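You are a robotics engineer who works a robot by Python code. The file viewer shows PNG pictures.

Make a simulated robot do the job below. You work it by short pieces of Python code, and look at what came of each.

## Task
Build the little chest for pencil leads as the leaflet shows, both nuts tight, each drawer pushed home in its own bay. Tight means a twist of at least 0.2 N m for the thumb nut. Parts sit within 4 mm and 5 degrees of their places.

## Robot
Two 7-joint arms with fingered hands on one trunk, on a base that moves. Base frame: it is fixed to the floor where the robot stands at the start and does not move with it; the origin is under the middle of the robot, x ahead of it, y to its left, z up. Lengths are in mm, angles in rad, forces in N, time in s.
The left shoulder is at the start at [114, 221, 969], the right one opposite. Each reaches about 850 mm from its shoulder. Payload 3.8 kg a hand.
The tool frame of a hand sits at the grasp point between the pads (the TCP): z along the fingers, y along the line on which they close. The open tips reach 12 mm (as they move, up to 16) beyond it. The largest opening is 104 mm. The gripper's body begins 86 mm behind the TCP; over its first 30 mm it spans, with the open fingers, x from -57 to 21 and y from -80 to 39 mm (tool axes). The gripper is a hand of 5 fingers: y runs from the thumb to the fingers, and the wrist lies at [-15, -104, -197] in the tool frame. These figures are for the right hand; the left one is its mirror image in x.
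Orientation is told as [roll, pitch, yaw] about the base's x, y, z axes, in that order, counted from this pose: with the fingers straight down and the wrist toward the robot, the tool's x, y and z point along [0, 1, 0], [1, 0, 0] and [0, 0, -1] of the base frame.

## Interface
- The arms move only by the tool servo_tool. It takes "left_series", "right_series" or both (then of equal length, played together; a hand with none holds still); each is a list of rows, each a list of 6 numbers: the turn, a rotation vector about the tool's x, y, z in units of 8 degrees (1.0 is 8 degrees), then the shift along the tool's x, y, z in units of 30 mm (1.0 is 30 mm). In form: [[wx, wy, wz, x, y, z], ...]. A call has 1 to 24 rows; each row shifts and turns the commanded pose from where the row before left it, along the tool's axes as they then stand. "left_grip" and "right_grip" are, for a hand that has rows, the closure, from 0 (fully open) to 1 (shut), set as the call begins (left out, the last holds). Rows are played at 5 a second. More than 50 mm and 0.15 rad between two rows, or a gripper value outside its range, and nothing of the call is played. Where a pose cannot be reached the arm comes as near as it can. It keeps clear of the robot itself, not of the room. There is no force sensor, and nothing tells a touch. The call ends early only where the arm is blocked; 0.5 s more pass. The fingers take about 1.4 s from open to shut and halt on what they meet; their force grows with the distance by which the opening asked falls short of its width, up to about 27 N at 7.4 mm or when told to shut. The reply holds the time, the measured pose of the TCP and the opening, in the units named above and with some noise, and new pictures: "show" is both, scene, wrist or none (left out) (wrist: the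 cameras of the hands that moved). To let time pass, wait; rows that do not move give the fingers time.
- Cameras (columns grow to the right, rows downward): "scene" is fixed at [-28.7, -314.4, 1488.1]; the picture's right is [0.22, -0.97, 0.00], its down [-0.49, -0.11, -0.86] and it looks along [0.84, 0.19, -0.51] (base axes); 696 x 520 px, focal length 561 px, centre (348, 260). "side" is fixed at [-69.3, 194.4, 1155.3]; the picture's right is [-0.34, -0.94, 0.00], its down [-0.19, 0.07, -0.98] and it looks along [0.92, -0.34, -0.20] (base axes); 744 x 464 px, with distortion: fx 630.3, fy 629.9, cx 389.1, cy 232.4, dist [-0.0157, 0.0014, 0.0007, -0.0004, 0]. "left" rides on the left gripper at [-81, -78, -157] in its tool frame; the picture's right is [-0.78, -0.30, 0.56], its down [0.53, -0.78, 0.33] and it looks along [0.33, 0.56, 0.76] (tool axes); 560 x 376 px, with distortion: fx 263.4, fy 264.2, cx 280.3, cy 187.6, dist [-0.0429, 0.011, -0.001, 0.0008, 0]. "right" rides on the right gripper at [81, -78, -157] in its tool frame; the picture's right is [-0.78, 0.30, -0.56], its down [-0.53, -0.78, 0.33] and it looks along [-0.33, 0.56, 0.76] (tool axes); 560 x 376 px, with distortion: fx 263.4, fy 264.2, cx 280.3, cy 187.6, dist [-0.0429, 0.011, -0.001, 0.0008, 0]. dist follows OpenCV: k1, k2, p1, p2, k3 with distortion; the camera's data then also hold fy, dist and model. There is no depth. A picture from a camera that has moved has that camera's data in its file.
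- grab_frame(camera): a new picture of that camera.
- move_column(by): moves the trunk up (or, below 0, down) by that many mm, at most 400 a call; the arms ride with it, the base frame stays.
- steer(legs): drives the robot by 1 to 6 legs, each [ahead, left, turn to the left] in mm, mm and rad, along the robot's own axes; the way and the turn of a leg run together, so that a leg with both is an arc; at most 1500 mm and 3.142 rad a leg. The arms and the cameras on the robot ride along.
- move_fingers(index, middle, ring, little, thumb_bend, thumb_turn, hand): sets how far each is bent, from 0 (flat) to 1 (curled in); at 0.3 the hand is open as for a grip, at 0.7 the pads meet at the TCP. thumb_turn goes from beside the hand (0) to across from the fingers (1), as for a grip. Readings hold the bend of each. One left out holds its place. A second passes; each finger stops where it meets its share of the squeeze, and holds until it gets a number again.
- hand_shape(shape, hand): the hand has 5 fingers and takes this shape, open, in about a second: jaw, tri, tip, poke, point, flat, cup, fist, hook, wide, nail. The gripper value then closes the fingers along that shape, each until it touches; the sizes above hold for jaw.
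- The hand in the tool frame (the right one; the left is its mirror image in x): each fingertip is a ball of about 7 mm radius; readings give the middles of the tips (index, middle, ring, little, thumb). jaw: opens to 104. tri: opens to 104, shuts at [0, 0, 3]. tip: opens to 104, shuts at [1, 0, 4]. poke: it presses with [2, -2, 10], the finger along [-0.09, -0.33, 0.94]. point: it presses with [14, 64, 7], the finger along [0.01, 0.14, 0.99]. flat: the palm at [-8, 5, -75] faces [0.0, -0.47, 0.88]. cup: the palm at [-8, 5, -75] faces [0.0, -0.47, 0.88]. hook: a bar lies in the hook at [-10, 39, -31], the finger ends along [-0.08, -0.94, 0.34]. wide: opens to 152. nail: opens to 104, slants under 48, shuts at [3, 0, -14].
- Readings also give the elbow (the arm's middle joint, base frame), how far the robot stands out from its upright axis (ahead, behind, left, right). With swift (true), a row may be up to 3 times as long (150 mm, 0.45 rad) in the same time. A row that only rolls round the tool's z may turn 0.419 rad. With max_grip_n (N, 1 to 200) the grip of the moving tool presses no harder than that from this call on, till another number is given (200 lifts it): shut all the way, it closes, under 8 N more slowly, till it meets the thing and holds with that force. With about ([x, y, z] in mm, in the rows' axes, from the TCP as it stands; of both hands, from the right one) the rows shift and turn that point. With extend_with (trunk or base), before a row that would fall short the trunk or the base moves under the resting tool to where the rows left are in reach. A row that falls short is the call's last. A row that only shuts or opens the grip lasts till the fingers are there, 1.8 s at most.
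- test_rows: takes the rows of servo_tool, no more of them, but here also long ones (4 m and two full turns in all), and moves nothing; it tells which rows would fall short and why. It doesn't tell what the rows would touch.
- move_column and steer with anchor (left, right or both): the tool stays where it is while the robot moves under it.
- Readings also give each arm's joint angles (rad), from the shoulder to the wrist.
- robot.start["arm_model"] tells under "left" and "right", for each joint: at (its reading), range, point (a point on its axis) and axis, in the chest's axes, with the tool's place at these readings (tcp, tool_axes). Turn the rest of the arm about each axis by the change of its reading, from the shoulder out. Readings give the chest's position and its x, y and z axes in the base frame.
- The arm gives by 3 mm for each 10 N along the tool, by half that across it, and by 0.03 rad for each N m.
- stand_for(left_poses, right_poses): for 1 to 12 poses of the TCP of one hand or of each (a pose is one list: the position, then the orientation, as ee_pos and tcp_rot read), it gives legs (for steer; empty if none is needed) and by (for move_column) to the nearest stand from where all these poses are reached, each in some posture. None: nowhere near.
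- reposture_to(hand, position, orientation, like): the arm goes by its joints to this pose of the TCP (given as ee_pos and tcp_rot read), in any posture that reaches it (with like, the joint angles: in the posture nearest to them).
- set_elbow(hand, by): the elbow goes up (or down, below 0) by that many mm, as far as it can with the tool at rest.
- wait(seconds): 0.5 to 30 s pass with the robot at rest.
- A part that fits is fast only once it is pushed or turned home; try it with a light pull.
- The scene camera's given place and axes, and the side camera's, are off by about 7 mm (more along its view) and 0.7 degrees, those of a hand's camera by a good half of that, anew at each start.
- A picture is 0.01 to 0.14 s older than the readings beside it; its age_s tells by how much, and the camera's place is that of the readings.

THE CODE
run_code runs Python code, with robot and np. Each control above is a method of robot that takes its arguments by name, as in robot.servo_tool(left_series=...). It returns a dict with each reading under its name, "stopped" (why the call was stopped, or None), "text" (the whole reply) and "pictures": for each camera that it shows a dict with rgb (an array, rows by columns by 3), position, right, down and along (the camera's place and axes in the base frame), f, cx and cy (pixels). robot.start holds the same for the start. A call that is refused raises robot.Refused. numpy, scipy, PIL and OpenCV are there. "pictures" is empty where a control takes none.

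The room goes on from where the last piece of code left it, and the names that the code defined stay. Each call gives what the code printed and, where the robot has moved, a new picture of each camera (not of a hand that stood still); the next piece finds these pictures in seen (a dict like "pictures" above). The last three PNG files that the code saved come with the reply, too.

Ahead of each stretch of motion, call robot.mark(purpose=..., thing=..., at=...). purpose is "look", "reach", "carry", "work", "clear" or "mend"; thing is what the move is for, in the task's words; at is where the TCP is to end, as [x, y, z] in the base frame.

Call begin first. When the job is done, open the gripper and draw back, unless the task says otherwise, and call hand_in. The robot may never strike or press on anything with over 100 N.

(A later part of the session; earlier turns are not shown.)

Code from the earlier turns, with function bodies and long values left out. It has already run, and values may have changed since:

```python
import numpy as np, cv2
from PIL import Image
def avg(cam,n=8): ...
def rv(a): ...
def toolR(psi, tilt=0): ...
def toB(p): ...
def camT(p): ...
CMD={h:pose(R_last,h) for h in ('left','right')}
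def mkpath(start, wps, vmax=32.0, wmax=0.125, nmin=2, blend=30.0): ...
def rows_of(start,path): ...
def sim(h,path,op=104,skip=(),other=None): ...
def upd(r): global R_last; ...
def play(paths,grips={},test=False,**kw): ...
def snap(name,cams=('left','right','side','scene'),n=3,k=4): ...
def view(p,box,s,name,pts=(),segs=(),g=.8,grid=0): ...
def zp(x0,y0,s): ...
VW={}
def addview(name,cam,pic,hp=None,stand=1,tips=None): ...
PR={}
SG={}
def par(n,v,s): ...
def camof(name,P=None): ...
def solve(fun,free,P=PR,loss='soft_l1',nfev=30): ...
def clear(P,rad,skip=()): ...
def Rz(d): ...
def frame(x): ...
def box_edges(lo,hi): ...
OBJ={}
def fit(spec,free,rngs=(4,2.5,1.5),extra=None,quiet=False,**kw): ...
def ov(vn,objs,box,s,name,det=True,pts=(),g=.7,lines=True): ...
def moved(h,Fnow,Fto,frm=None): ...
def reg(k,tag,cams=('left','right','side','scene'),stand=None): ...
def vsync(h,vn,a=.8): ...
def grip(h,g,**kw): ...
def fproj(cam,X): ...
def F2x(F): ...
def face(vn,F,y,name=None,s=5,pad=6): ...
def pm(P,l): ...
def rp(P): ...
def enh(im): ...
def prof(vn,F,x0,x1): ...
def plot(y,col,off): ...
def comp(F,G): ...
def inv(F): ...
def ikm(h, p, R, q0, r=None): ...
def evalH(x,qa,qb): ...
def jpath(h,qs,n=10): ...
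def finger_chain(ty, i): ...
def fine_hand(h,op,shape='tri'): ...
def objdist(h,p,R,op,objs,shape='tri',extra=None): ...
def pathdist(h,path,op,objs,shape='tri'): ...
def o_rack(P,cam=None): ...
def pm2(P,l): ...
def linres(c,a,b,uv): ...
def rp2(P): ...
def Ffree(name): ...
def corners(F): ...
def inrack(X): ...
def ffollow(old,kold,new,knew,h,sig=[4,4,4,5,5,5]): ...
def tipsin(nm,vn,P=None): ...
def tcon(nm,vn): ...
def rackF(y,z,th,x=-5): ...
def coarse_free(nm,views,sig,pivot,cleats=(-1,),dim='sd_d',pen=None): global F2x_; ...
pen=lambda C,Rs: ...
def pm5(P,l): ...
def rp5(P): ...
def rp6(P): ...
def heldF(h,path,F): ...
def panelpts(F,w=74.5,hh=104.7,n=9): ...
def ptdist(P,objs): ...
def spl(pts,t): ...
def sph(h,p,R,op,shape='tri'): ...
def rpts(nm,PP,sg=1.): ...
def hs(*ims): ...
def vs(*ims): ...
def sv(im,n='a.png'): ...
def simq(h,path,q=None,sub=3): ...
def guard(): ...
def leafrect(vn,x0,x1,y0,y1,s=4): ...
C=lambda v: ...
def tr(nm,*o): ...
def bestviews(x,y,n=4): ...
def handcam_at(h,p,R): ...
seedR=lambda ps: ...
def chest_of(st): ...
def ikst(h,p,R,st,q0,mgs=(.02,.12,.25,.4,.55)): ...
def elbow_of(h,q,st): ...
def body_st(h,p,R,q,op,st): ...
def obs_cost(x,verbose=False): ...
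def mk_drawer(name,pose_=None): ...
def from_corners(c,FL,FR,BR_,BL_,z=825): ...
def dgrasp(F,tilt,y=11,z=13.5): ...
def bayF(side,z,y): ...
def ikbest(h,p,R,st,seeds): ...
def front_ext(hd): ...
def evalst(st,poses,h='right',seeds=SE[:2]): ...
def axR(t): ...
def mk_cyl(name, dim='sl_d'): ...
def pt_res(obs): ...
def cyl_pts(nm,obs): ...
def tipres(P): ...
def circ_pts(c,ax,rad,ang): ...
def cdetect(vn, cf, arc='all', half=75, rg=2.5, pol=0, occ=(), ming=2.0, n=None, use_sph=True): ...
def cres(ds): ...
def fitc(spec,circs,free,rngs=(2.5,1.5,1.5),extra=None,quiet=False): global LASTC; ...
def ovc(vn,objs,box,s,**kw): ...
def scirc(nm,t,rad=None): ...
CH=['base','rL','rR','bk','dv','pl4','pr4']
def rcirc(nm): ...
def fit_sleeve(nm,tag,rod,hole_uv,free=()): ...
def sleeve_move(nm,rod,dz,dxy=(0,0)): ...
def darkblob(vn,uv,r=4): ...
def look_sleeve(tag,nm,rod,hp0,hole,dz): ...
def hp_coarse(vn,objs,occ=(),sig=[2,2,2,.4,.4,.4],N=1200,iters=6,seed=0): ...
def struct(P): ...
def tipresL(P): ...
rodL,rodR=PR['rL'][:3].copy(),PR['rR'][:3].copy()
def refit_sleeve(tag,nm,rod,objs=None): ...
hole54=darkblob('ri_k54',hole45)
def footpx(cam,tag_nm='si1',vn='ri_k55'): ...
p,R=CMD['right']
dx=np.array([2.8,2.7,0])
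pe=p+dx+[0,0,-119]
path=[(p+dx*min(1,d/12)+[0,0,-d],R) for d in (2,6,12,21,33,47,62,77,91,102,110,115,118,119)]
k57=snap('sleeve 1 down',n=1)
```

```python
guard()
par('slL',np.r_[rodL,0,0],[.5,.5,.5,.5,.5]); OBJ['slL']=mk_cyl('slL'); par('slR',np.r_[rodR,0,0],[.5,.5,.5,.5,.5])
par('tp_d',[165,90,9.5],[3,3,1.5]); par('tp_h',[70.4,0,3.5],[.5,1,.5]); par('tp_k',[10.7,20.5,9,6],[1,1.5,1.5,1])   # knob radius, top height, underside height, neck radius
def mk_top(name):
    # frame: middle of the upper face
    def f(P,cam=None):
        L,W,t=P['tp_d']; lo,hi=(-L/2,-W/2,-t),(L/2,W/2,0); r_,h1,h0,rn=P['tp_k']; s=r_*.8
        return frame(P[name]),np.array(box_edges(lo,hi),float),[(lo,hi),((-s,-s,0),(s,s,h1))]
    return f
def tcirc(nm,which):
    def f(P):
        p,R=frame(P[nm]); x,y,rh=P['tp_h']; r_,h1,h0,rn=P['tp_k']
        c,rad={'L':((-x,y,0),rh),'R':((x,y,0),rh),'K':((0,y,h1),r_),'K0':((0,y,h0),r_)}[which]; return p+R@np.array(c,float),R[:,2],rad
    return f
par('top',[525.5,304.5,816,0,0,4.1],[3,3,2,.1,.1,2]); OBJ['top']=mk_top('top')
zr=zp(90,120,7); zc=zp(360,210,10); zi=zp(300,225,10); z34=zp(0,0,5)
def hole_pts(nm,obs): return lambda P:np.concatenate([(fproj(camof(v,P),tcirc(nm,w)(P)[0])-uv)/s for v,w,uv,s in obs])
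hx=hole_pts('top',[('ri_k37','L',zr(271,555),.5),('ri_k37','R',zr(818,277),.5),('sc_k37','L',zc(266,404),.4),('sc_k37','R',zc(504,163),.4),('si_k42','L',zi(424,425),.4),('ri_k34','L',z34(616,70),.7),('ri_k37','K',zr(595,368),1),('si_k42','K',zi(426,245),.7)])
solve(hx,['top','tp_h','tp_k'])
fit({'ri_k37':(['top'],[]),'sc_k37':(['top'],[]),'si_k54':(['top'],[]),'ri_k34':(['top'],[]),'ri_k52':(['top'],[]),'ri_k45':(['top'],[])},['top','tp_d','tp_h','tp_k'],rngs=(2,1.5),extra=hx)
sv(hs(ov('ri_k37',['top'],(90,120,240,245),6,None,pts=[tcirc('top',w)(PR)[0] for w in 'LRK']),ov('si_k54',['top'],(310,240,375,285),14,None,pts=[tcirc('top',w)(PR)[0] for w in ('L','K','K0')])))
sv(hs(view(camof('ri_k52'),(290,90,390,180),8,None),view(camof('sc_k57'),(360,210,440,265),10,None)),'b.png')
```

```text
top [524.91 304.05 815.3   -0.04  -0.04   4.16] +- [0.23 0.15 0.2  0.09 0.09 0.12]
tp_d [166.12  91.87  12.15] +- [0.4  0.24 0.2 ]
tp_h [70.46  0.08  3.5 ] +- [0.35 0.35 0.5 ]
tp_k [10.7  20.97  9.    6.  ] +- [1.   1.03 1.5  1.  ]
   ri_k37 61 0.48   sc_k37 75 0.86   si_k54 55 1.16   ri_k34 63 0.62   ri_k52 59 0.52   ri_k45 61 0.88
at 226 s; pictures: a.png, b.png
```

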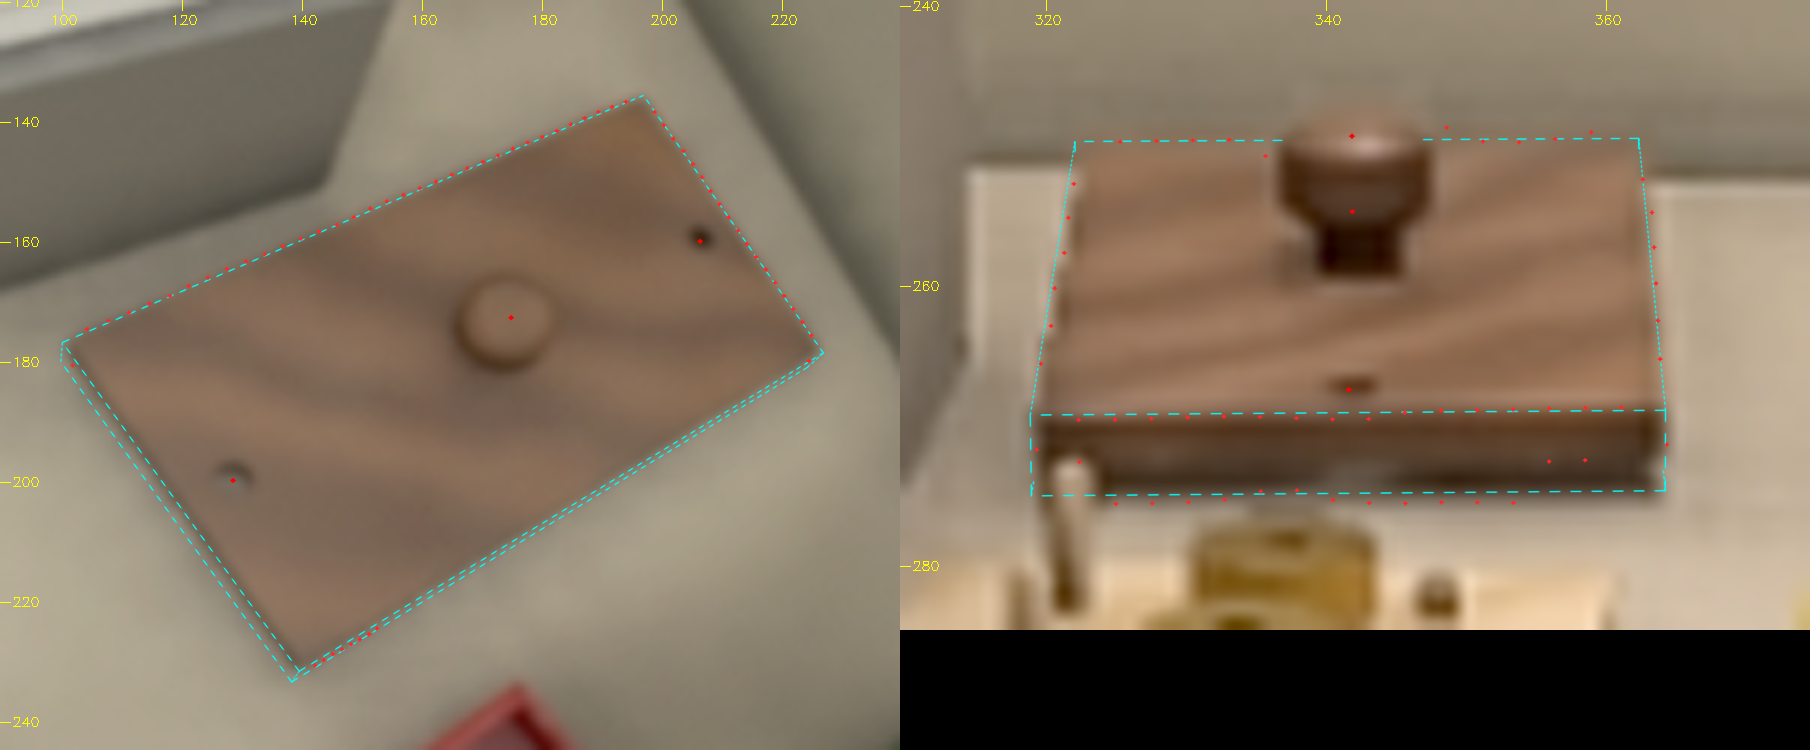

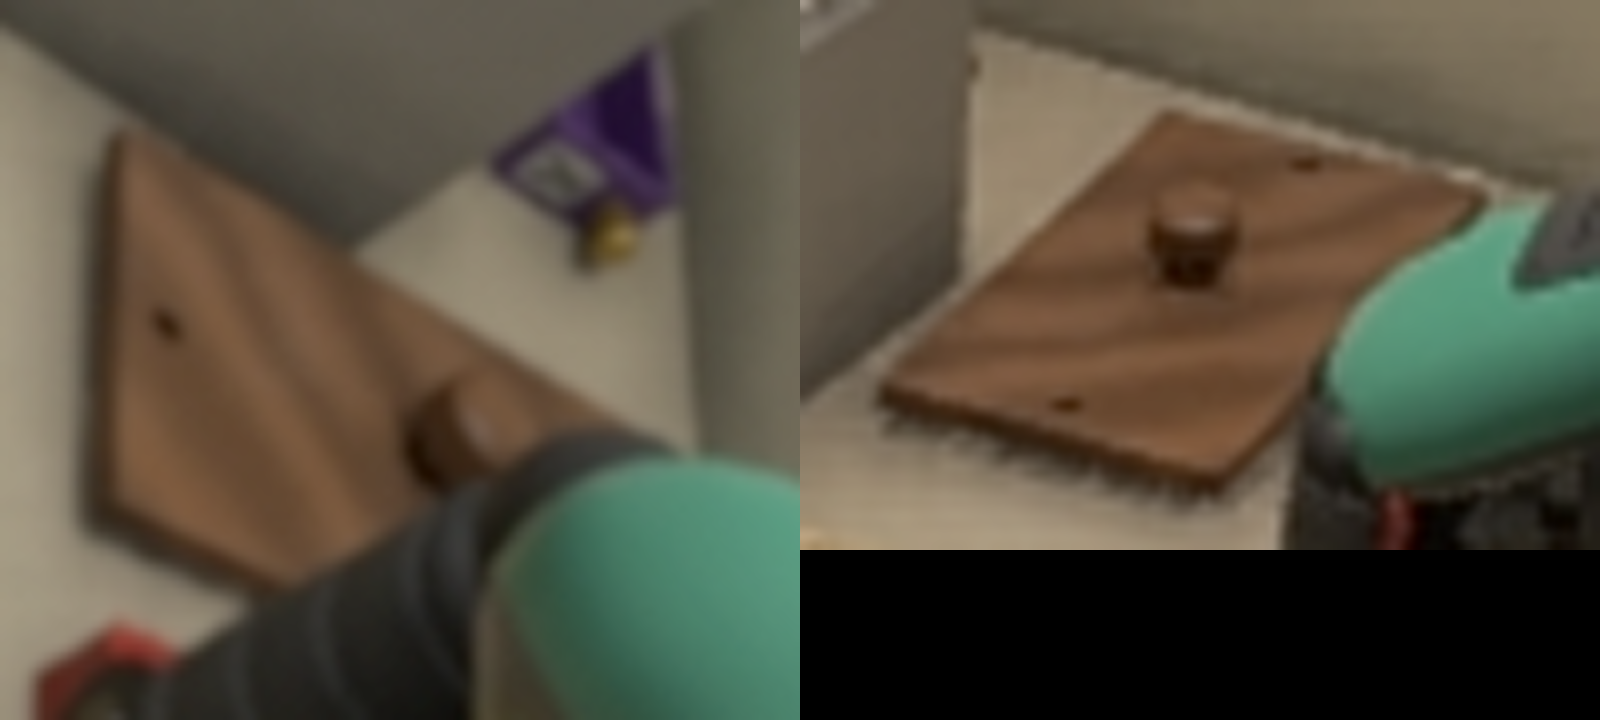

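```python
guard(); PR['tp_d']=np.array([165.,90.5,8.5]); par('tp_d',PR['tp_d'],[1,1,1]); par('tp_h',[70.45,0,3.5],[.1,.3,.4]); par('tp_k',[11,20.7,9.5,6],[.5,.7,1,1])
p,R=CMD['right']; Rk=toolR(54); pk=np.array([524.9,304.1,834.])-1.0*Rk[:,1]
PRt=mkpath(CMD['right'],[(p+[0,0,55],R),((380,185,985),toolR(75)),(pk+[-8,-12,85],Rk),(pk+[0,0,25],Rk)],vmax=32,blend=14)
d_=sim('right',PRt+[(pk,Rk)],op=40,skip=('sleeves','rodL','chest')); print(len(PRt),d_,pathdist('right',PRt+[(pk,Rk)],40,['top','bk','rR']))
t=robot.test_rows(right_series=rows_of(CMD['right'],PRt+[(pk,Rk)])); assert t['text'].startswith('every'),t['text']
assert d_[0].get('stand',99)>4 and d_[0].get('leaflet',99)>4
robot.mark(purpose='clear',thing='sleeve',at=toB(p+[0,0,55])); r=grip('right',.80)
robot.mark(purpose='reach',thing='top',at=toB(PRt[-1][0])); r=play({'right':PRt[:4]}) if 0 else None
r=play({'right':PRt})
k58=snap('above knob',n=1); reg(k58,'k58')
pv,Rv=k58['pose']['right']; tp=[np.r_[pv+Rv@t,7] for t in k58['tips']['right'][[0,1,4]]]
sv(hs(ov('ri_k58',['top','lstand'],(100,130,360,376),4,None,pts=tp+[tcirc('top',w)(PR)[0] for w in 'LRK'],det=False),ov('si_k58',['top'],(310,200,375,285),10,None,pts=tp,det=False)))
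```

```text
17 ({'table': 22, 'stand': 28, 'rwall': 28, 'rodR': 55, 'leaflet': 33}, np.float64(0.0), array([ 1.43,  0.79, -1.62,  0.94, -2.15,  0.87, -2.11])) {'top': (7.7, 17), 'bk': (8.9, 0), 'rR': (59.4, 5), 'chest': (2.7, 0), 'stand': (29.5, 17), 'leaflet': (34.1, 16), 'table': (22.0, 17)}
grip 20.1 [  9.   16.8   3.7  -9.5  17.3   3.5  -0.7 -17.6   3.5] 
right t 231.4 pos [522.52 302.02 860.8 ] err [-1.79 -1.27  1.8 ] rot err deg [-0.06  0.11  0.36] w 20.2 q [1.48, 0.834, -1.606, 1.03, -2.147, 0.935, -2.119] elbow [ 492.86 -111.78 1131.6 ] chest [  66.43 -346.16 1182.4 ]
at 232 s; pictures: scene, right, side, a.png
```

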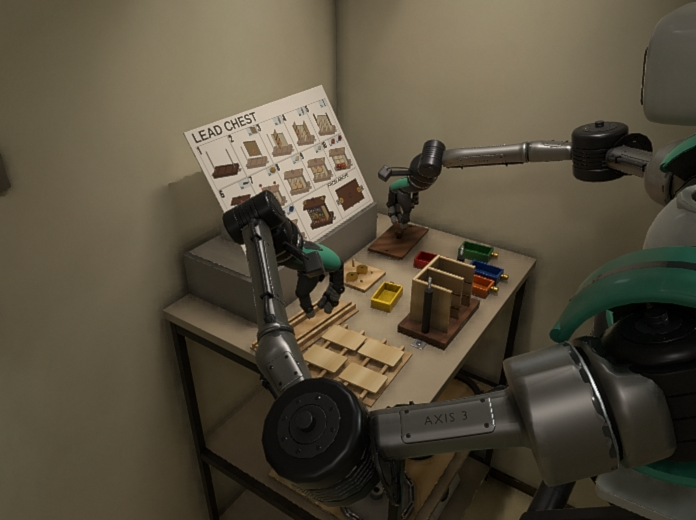

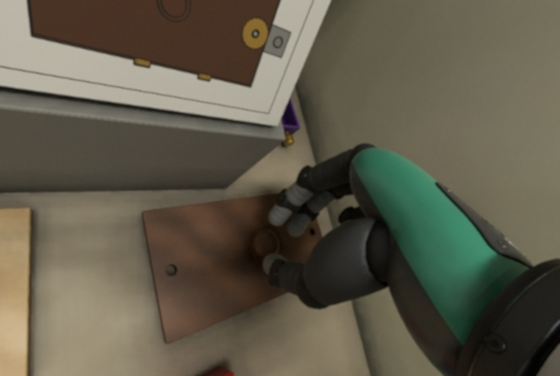

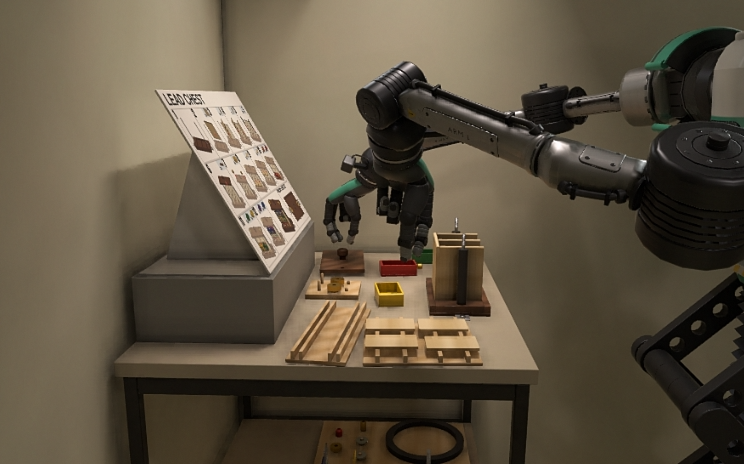

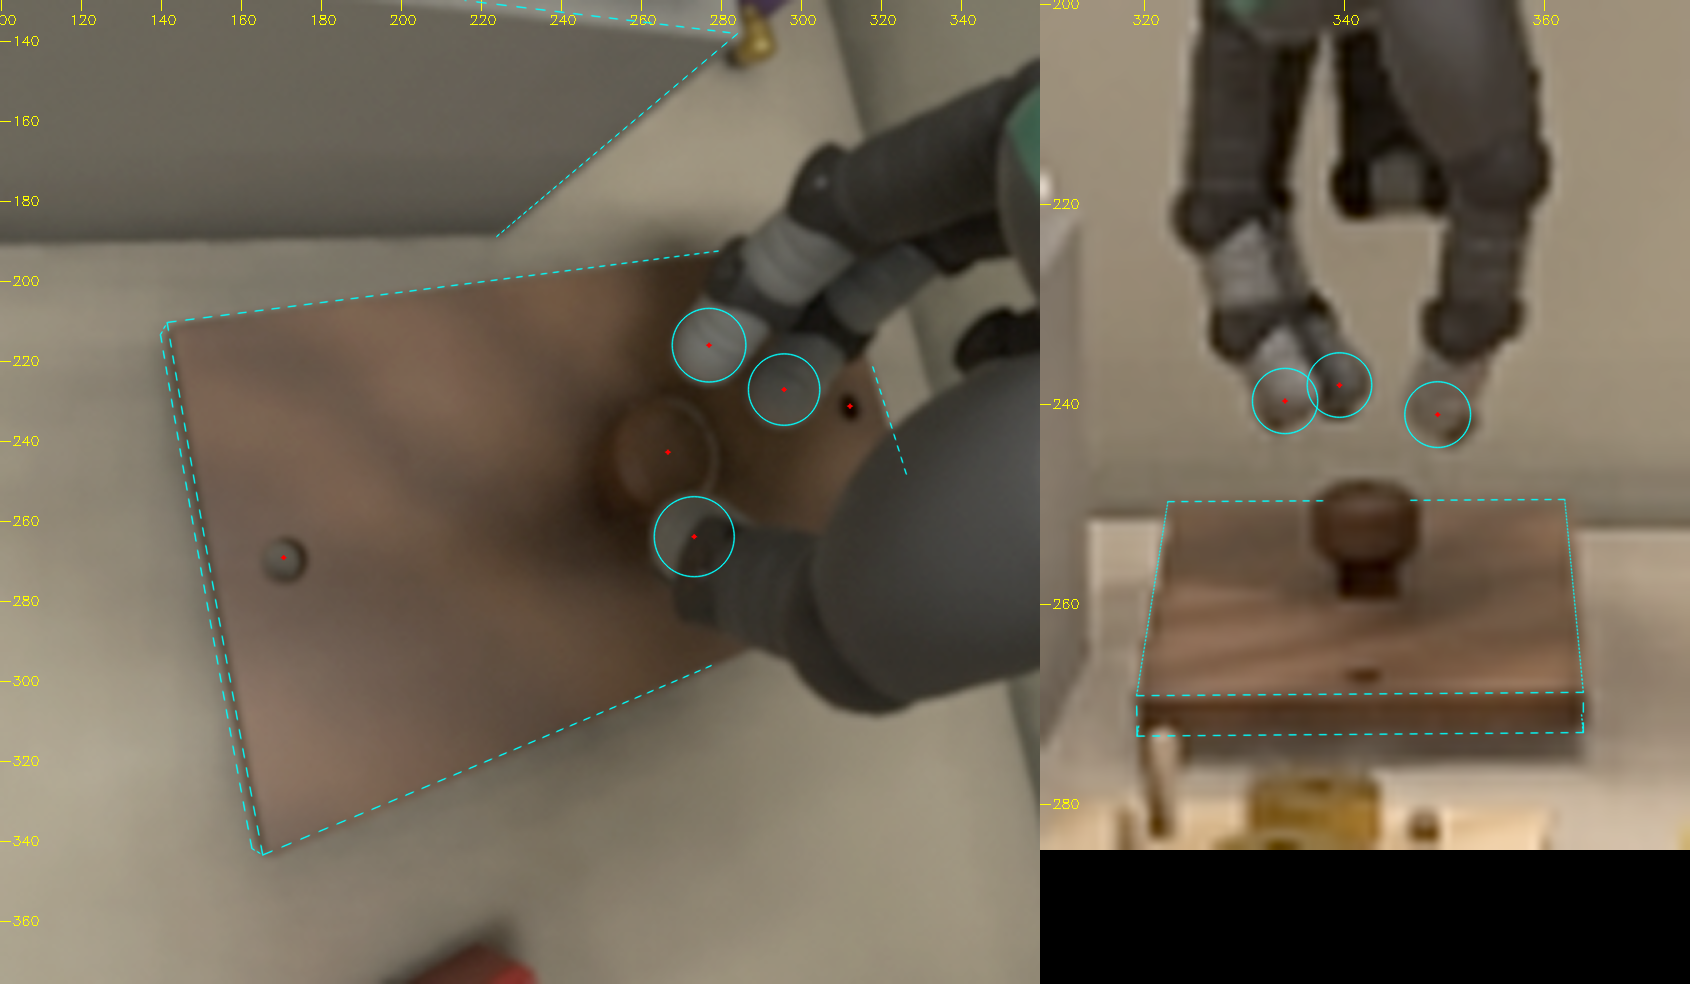

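```python
guard(); zz=zp(100,130,4)
par('top',PR['top'],[1,1,.7,.1,.1,.5])
fitc({'ri_k58':(['top','lstand'],[]),'si_k58':(['top'],[])},[('ri_k58',tcirc('top','L'),dict(pol=1)),('ri_k58',tcirc('top','R'),dict(pol=1,use_sph=False))],['top','tp_d','tp_h','hp_ri_k58'],rngs=(2,1.5))
vsync('right','ri_k58',.9); kc=tcirc('top','K')(PR)[0]; pk=np.r_[kc[:2],PR['top'][2]+18.3]-1.0*Rk[:,1]; print(pk,CMD['right'][0])
robot.mark(purpose='reach',thing='top',at=toB(pk)); p=CMD['right'][0]
r=play({'right':[(np.r_[(p[:2]*(1-a)+pk[:2]*a),pk[2]+h_],Rk) for a,h_ in ((.4,24),(.9,19),(1,12),(1,6),(1,2),(1,0))]},{'right':.68})
r=grip('right',1.0,max_grip_n=12)
k59=snap('knob gripped',n=1,cams=('right','side','scene')); reg(k59,'k59'); print(k59['tips']['right'][[0,1,4]].ravel())
sv(hs(view(camof('ri_k59'),(110,150,360,376),4,None),view(camof('si_k59'),(310,210,375,285),10,None)))
```

```text
top [524.1  303.66 815.24  -0.05  -0.08   4.22] +- [0.46 0.23 0.25 0.1  0.09 0.16]
tp_d [164.16  91.39   7.63] +- [0.48 0.28 0.49]
tp_h [70.46  0.02  3.86] +- [0.09 0.16 0.1 ]
hp_ri_k58 [-1.28  0.16  0.58 -0.08 -0.09 -0.  ] +- [0.41 0.27 0.47 0.13 0.13 0.13]
   ri_k58 117 0.18   si_k58 51 0.44
circles [('ri_k58', 20, 0.57), ('ri_k58', 15, 0.77)]
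[523.48 302.89 833.54] [521.69 302.15 861.28]
right t 233.4 pos [525.38 302.66 833.6 ] err [ 1.9  -0.23  0.06] rot err deg [-0.21  0.01 -0.33] w 32.3 q [1.435, 0.796, -1.613, 0.962, -2.157, 0.881, -2.103] elbow [ 487.01 -104.14 1121.  ] chest [  66.41 -346.38 1182.4 ]  
grip 16.2 [  9.   14.3   3.6  -9.6  14.    4.5  -0.2 -17.5   3. ] 
[  9.   14.3   3.6  -9.6  14.    4.5  -0.2 -17.5   3. ]
at 235 s; pictures: scene, right, side, a.png
```

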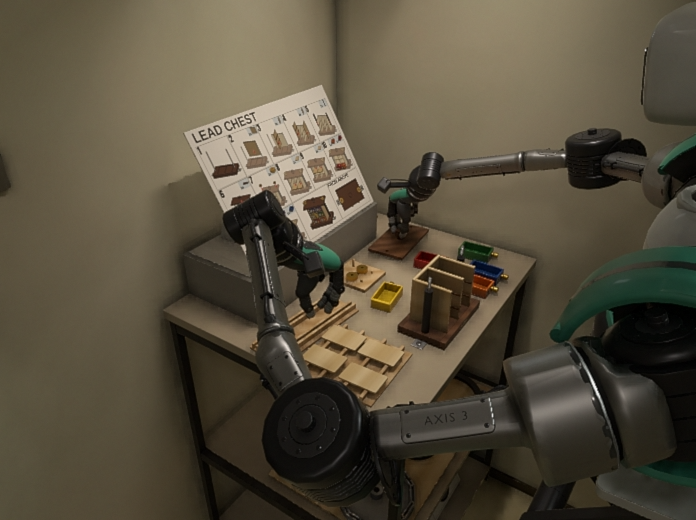

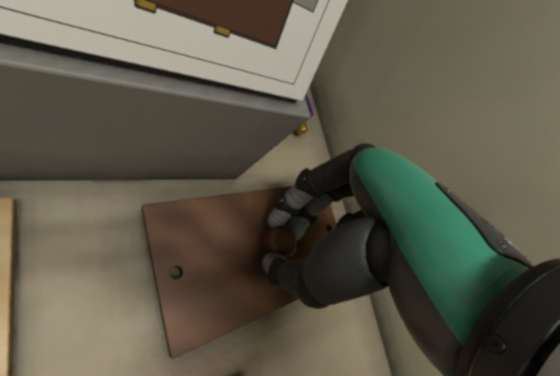

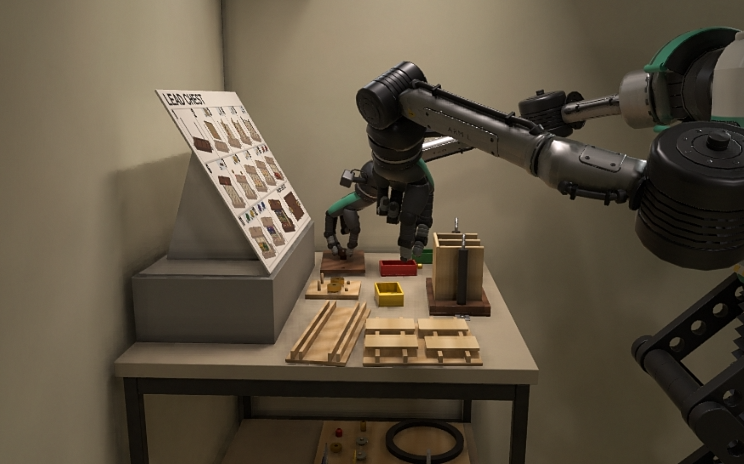

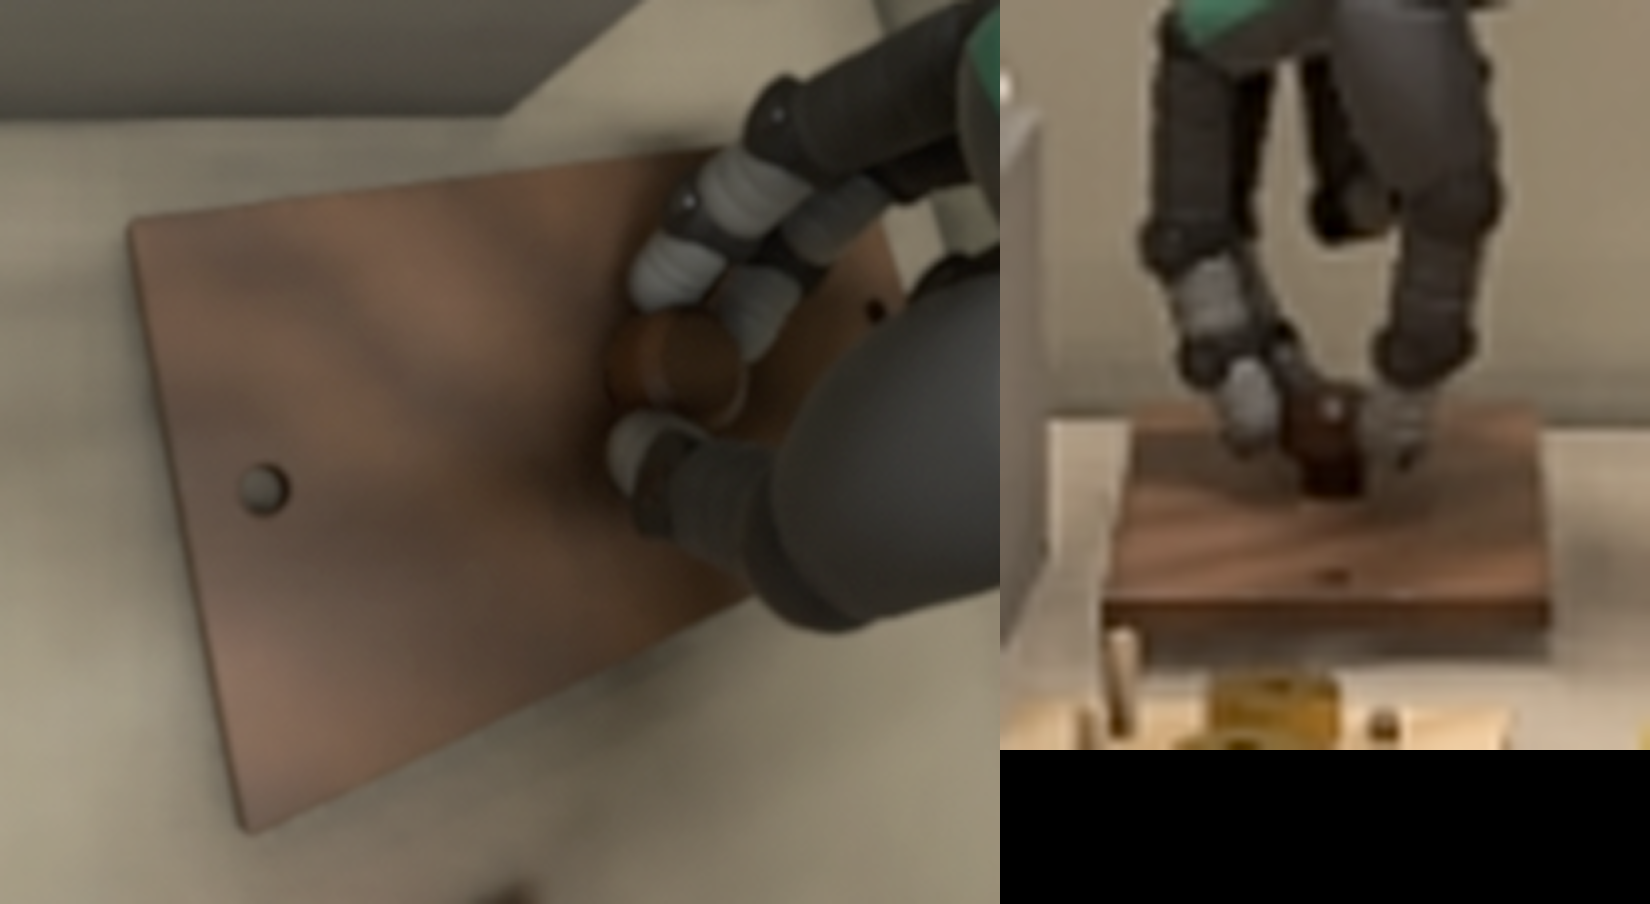

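```python
guard()
par('tg',PR['top'],[1.5,1.5,.3,.3,.3,1.5]); OBJ['tg']=mk_top('tg'); par('hp_ri_k59',np.zeros(6),[1.1,1.1,1.1,.25,.25,.25])
fitc({'ri_k59':(['tg','lstand'],[]),'si_k59':(['tg'],[])},[('ri_k59',tcirc('tg','L'),dict(pol=1))],['tg','hp_ri_k59'],rngs=(3,1.5)); vsync('right','ri_k59',.9)
rmid=(rodL+rodR)/2; ryaw=np.degrees(np.arctan2(*(rodR-rodL)[[1,0]])); ZT=939.76+.6
def topF(z,ty=0,tx=0): return np.r_[rmid[:2],z],Rz(ryaw)@rv(np.radians([tx,ty,0]))
Fg=frame(PR['tg']); p,R=CMD['right']; pe,Re=moved('right',Fg,topF(ZT+7.6+8))
PRt=[(p+[0,0,3],R)]+mkpath((p+[0,0,3],R),[(p+[0,-3,30],R),((470,235,975),R),((340,115,pe[2]+14),Re),(pe+[0,0,10],Re),(pe,Re)],vmax=22,blend=14)
def toppts(F): L,W,t=PR['tp_d']; return F[0]+np.array([[x,y,z] for x in np.linspace(-L/2,L/2,25) for y in np.linspace(-W/2,W/2,15) for z in (-t,-14.2)])@F[1].T
print([(min(ptdist(toppts(F),['rL','rR','bk','red']).values()),round(min(clear(toppts(F),0.,('table','rodL','rodR','chest','sleeves')).values()))) for F in heldF('right',PRt,Fg)])
d_=sim('right',PRt,op=20,skip=('sleeves',)); print(len(PRt),d_)
t=robot.test_rows(right_series=rows_of(CMD['right'],PRt+[(pe-[0,0,36],Re)])); assert t['text'].startswith('every'),t['text']
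robot.mark(purpose='carry',thing='top',at=toB(pe)); r=play({'right':PRt})
k60=snap('top above rods',n=1); reg(k60,'k60'); print(k60['tips']['right'][[0,1,4]].ravel())
par('ta',F2x(topF(ZT+15.6)),[3,3,3,3,3,3]); OBJ['ta']=mk_top('ta')
sv(hs(ov('ri_k60',['ta','base','slL'],(60,130,360,376),4,None,det=False),ov('si_k60',['ta','rL','rR'],(410,180,510,270),8,None,det=False)))
```

```text
tg [522.49 302.09 815.18   0.02  -0.18   4.09] +- [0.49 0.24 0.22 0.25 0.16 0.22]
hp_ri_k59 [-1.74  0.4  -0.63 -0.12 -0.16  0.04] +- [0.46 0.26 0.35 0.18 0.17 0.21]
   ri_k59 224 0.18   si_k59 43 0.42
circles [('ri_k59', 23, 0.49)]
[(28.8, 19), (27.7, 20), (26.1, 24), (32.2, 32), (45.7, 41), (62.2, 51), (79.2, 60), (93.5, 71), (82.9, 84), (70.1, 98), (54.1, 112), (42.5, 126), (36.9, 141), (36.2, 153), (30.7, 150), (19.5, 149), (14.8, 151), (15.4, 155), (14.3, 160), (12.5, 166), (8.4, 167), (2.0, 162)]
22 ({'table': 24, 'stand': 27, 'rwall': 35, 'rodL': 60, 'rodR': 35, 'chest': 50, 'leaflet': 33}, np.float64(0.0), array([ 1.66,  1.04, -1.57,  2.29, -2.2 ,  1.78, -1.28]))
right t 240.2 pos [294.73  78.91 975.8 ] err [ 1.5  -0.38  1.64] rot err deg [ 0.35  0.21 -0.14] w 16.6 q [1.646, 1.045, -1.573, 2.292, -2.213, 1.766, -1.281] elbow [ 533.84 -155.71 1176.8 ] chest [  68.14 -347.01 1185.1 ]  
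[  9.   14.3   3.6  -9.6  14.    4.5  -0.2 -17.5   3. ]
at 241 s; pictures: scene, right, side, a.png
```

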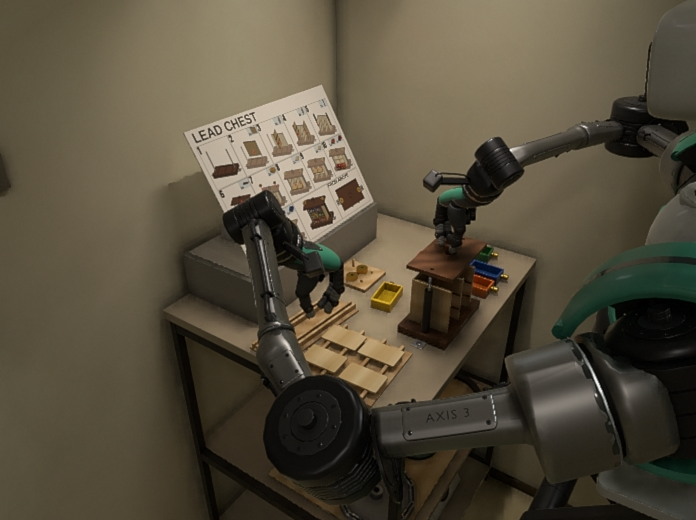

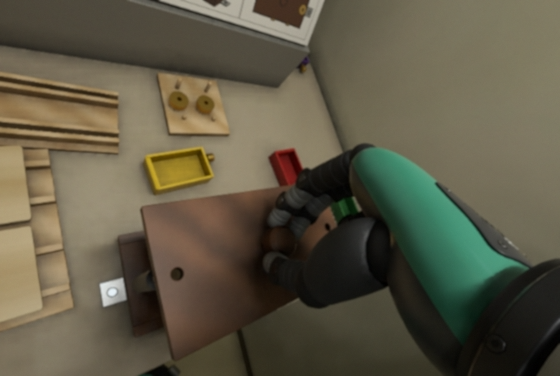

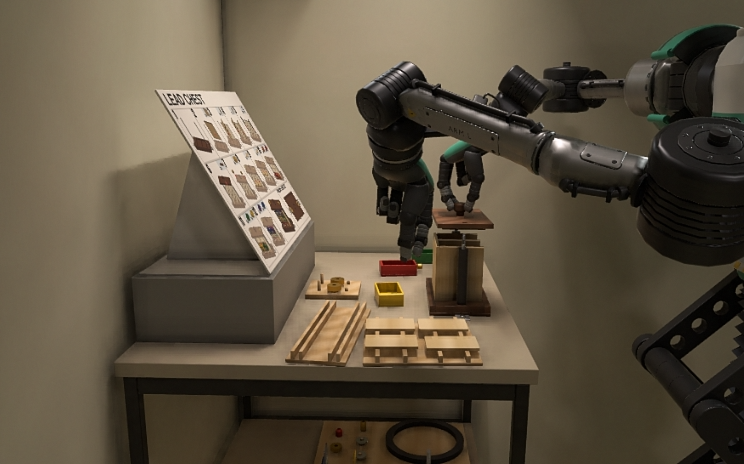

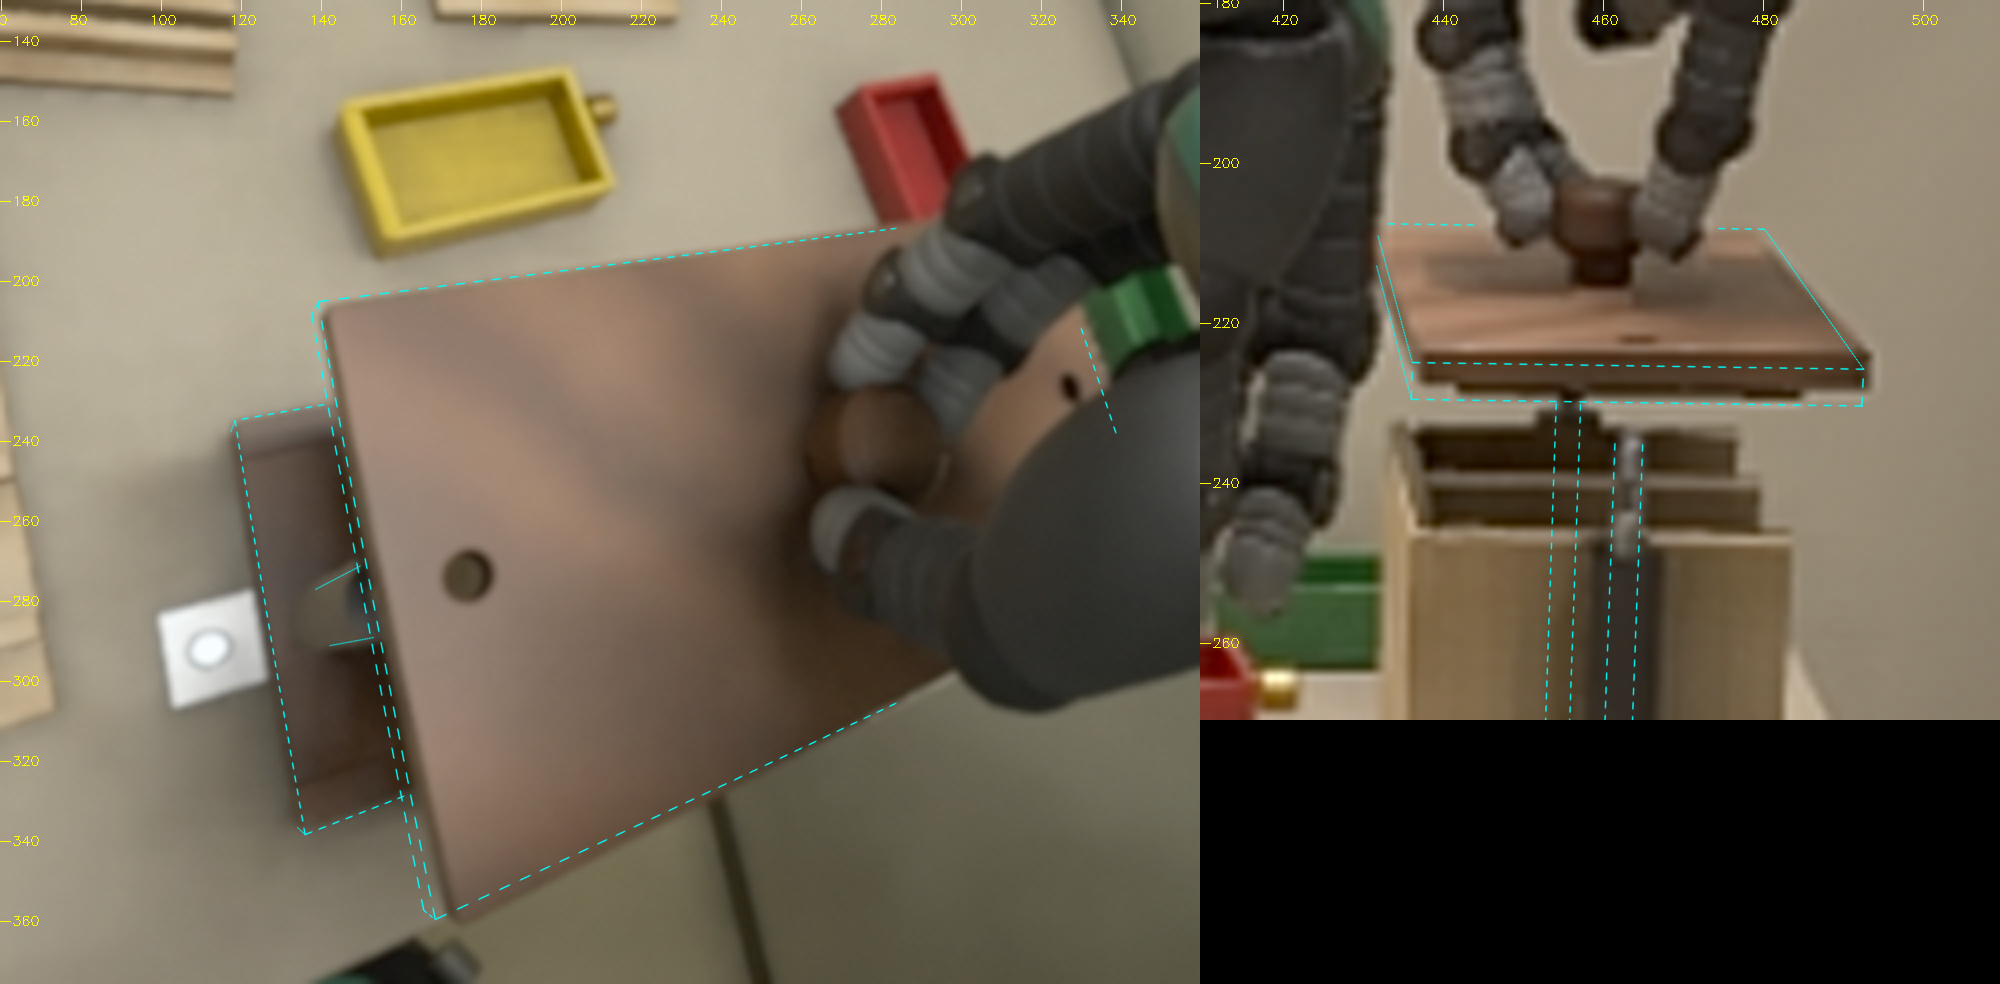

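```python
guard()
import inspect
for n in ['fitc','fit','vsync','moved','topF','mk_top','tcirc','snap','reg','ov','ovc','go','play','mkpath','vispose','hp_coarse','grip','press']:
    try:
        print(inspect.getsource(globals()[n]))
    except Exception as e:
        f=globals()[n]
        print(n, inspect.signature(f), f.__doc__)
```

```text
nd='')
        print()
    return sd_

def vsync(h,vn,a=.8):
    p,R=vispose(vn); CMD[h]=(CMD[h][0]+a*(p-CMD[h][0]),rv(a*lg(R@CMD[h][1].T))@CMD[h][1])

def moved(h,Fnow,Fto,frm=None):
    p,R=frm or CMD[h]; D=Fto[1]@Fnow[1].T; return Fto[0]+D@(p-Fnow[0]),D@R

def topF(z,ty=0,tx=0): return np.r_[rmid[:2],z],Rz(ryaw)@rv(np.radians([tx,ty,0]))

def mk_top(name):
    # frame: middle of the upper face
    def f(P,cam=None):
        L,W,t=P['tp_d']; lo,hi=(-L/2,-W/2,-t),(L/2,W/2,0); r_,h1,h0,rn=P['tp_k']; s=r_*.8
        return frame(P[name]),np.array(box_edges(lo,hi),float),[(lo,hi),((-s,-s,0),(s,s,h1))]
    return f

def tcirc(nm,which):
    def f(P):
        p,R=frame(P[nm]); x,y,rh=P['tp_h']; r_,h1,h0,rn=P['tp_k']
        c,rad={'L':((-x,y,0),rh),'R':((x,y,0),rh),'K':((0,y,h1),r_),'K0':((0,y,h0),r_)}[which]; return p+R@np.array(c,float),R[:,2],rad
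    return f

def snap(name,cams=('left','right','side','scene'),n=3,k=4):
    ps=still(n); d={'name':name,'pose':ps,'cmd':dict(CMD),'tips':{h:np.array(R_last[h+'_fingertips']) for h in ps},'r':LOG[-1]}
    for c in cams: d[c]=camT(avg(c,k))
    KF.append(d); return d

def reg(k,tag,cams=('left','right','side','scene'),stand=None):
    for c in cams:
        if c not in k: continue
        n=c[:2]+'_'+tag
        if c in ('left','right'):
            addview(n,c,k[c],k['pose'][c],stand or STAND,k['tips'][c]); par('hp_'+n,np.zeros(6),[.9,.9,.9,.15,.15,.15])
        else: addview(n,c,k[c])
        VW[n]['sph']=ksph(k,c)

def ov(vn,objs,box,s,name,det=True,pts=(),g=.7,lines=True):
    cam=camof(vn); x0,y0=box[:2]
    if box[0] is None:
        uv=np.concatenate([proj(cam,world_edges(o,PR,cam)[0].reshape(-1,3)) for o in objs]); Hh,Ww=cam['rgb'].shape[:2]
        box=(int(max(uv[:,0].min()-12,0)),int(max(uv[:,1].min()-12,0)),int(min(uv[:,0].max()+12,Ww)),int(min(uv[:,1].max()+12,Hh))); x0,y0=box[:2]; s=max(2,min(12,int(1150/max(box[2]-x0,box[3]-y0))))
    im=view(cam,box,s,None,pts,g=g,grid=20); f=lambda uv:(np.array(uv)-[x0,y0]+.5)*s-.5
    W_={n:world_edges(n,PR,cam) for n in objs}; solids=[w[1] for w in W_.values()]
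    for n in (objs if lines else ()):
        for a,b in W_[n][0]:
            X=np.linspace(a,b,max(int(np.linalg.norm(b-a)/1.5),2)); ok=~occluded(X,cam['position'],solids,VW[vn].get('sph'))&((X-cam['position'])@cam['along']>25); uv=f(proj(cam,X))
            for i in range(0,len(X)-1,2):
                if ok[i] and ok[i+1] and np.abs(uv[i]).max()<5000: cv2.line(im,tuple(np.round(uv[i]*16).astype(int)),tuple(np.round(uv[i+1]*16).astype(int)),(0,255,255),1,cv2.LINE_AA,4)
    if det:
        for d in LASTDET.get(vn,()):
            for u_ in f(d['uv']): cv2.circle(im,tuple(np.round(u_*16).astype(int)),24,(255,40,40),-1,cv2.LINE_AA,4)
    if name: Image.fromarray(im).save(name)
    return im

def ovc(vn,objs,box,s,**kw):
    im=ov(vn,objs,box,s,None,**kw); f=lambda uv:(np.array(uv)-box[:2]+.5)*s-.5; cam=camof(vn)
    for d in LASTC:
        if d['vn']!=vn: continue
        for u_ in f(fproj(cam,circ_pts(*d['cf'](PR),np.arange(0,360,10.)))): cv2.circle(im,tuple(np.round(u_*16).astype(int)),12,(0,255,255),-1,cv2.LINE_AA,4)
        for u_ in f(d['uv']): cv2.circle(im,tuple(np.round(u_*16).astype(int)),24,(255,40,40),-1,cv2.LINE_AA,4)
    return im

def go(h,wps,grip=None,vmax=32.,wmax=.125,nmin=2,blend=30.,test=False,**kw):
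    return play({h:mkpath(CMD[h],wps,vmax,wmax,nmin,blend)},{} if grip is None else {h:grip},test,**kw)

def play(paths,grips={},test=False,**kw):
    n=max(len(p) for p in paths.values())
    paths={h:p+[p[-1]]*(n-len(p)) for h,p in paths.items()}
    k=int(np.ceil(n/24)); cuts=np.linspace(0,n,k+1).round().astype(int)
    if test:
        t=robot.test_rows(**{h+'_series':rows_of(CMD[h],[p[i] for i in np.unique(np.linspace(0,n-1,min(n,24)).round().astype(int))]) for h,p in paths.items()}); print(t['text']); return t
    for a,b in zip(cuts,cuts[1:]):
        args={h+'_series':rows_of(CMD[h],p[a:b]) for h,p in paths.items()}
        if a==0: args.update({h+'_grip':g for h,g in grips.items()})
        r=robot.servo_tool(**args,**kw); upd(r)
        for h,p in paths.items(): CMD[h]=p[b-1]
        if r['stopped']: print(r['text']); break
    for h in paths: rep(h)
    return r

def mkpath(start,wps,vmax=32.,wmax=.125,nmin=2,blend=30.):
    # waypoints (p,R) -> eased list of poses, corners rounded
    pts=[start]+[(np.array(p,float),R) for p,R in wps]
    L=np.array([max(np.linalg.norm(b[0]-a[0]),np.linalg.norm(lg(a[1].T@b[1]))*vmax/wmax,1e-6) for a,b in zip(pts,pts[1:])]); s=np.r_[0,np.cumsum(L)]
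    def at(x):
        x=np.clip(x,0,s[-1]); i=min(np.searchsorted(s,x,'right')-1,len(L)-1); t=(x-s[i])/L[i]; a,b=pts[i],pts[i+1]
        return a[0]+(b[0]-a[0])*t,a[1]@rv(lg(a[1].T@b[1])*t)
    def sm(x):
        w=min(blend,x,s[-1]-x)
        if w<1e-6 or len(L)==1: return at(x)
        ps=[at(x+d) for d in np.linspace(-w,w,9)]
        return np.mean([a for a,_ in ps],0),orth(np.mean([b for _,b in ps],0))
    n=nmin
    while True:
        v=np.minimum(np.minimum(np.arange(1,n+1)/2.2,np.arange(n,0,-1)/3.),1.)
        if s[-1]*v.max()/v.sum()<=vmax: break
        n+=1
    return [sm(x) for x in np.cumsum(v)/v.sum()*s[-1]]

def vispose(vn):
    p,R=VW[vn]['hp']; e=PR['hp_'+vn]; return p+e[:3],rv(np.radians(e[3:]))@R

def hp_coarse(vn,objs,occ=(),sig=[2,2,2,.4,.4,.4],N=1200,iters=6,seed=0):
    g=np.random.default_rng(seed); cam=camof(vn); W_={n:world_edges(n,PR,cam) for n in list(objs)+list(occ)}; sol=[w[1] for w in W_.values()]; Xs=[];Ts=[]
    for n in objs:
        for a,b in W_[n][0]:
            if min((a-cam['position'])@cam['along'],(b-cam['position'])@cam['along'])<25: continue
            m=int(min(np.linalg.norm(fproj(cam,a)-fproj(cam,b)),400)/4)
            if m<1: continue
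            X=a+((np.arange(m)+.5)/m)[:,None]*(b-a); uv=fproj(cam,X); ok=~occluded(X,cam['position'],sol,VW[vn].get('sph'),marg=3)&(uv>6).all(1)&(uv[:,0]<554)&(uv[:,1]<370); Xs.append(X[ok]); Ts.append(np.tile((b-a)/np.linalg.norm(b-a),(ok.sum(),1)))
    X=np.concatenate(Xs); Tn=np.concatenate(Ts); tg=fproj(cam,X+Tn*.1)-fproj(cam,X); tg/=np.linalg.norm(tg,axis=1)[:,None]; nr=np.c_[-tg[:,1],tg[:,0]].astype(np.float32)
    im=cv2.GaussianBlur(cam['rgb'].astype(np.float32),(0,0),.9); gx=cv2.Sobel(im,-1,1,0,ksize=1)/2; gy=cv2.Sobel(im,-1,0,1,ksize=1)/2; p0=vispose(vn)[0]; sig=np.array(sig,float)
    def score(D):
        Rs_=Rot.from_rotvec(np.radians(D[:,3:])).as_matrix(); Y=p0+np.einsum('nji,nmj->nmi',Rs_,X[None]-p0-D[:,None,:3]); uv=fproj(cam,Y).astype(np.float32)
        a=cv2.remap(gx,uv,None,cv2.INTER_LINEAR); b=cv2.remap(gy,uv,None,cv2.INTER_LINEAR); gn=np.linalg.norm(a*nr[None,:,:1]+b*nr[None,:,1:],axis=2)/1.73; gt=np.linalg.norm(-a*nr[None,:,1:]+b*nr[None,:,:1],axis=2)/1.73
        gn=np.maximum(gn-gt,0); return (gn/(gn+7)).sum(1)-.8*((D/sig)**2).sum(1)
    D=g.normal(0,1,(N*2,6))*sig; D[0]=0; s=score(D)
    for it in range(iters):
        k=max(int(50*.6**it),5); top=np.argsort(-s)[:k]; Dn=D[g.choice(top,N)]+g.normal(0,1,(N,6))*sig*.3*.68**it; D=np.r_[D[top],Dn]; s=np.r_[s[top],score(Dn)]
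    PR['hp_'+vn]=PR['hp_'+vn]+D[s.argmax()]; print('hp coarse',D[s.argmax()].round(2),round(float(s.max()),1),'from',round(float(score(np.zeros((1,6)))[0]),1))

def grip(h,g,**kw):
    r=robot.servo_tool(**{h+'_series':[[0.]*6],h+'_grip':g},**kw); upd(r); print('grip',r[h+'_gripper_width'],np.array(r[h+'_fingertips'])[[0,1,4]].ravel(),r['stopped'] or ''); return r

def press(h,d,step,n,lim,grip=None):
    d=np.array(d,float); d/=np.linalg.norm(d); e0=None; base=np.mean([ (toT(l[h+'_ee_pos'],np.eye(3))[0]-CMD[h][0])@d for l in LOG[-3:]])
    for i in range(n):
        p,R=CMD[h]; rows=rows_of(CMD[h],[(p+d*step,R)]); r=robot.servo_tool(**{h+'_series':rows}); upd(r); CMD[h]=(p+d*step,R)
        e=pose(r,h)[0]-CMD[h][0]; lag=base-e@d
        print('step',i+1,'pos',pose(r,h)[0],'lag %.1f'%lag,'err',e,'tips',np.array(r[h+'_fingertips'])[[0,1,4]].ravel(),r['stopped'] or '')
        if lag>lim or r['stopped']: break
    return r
at 241 s; pictures: none, as the robot has not moved
```

```python
guard()
```

```text
at 241 s; pictures: none, as the robot has not moved
```

```python
guard()
print(PR['ta'],SG['ta'],PR['tp_d'],PR['tp_h'],PR['tp_k'],rmid,ryaw,ZT)
print(list(OBJ.keys()))
Image.fromarray(ov('ri_k60',['ta']+CH+['slL','slR'],(0,0,560,376),2,None,det=False)).save('a.png')
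ov('si_k60',['ta']+CH+['slL','slR'],(None,None),2,'b.png',det=False)
ov('sc_k60',['ta']+CH+['slL','slR'],(None,None),2,'c.png',det=False)
```

```text
[291.93  78.41 955.96   0.     0.    -0.66] (array([291.93,  78.41, 955.96,   0.  ,   0.  ,  -0.66]), array([3., 3., 3., 3., 3., 3.])) [164.16  91.39   7.63] [70.46  0.02  3.86] [11.  20.7  9.5  6. ] [291.93  78.41 818.76] -0.6584097144634383 940.36
['base', 'rods', 'bk4', 'bk0', 'p1', 'p2', 'p3', 'rack', 'bk5', 'bk6', 'bk7', 'pn_k8', 'pn_k9', 'bk', 'lstand', 'p3g', 'p3l', 'p3a', 'p3b', 'dv', 'p2l', 'pf', 'pfp', 'shb', 'pf2', 'pf2p', 'pf3', 'pf4', 'pf5', 'pg', 'ph', 'ph2', 'ph3', 'ph4', 'pl1', 'pl2', 'pl3', 'pl4', 'p1b', 'pr1', 'pr2', 'pr3', 'pr4', 'red', 'blue', 'green', 'orange', 'yellow', 'purple', 's1', 's2', 'sa', 'rL', 'rR', 'sb', 'sc1', 'sd1', 'se1', 'sf1', 'sg1', 'slR', 'sh1', 'si1', '_s', 'sj1', 'slL', 'top', 'tg', 'ta']
at 241 s; pictures: a.png, b.png, c.png
```

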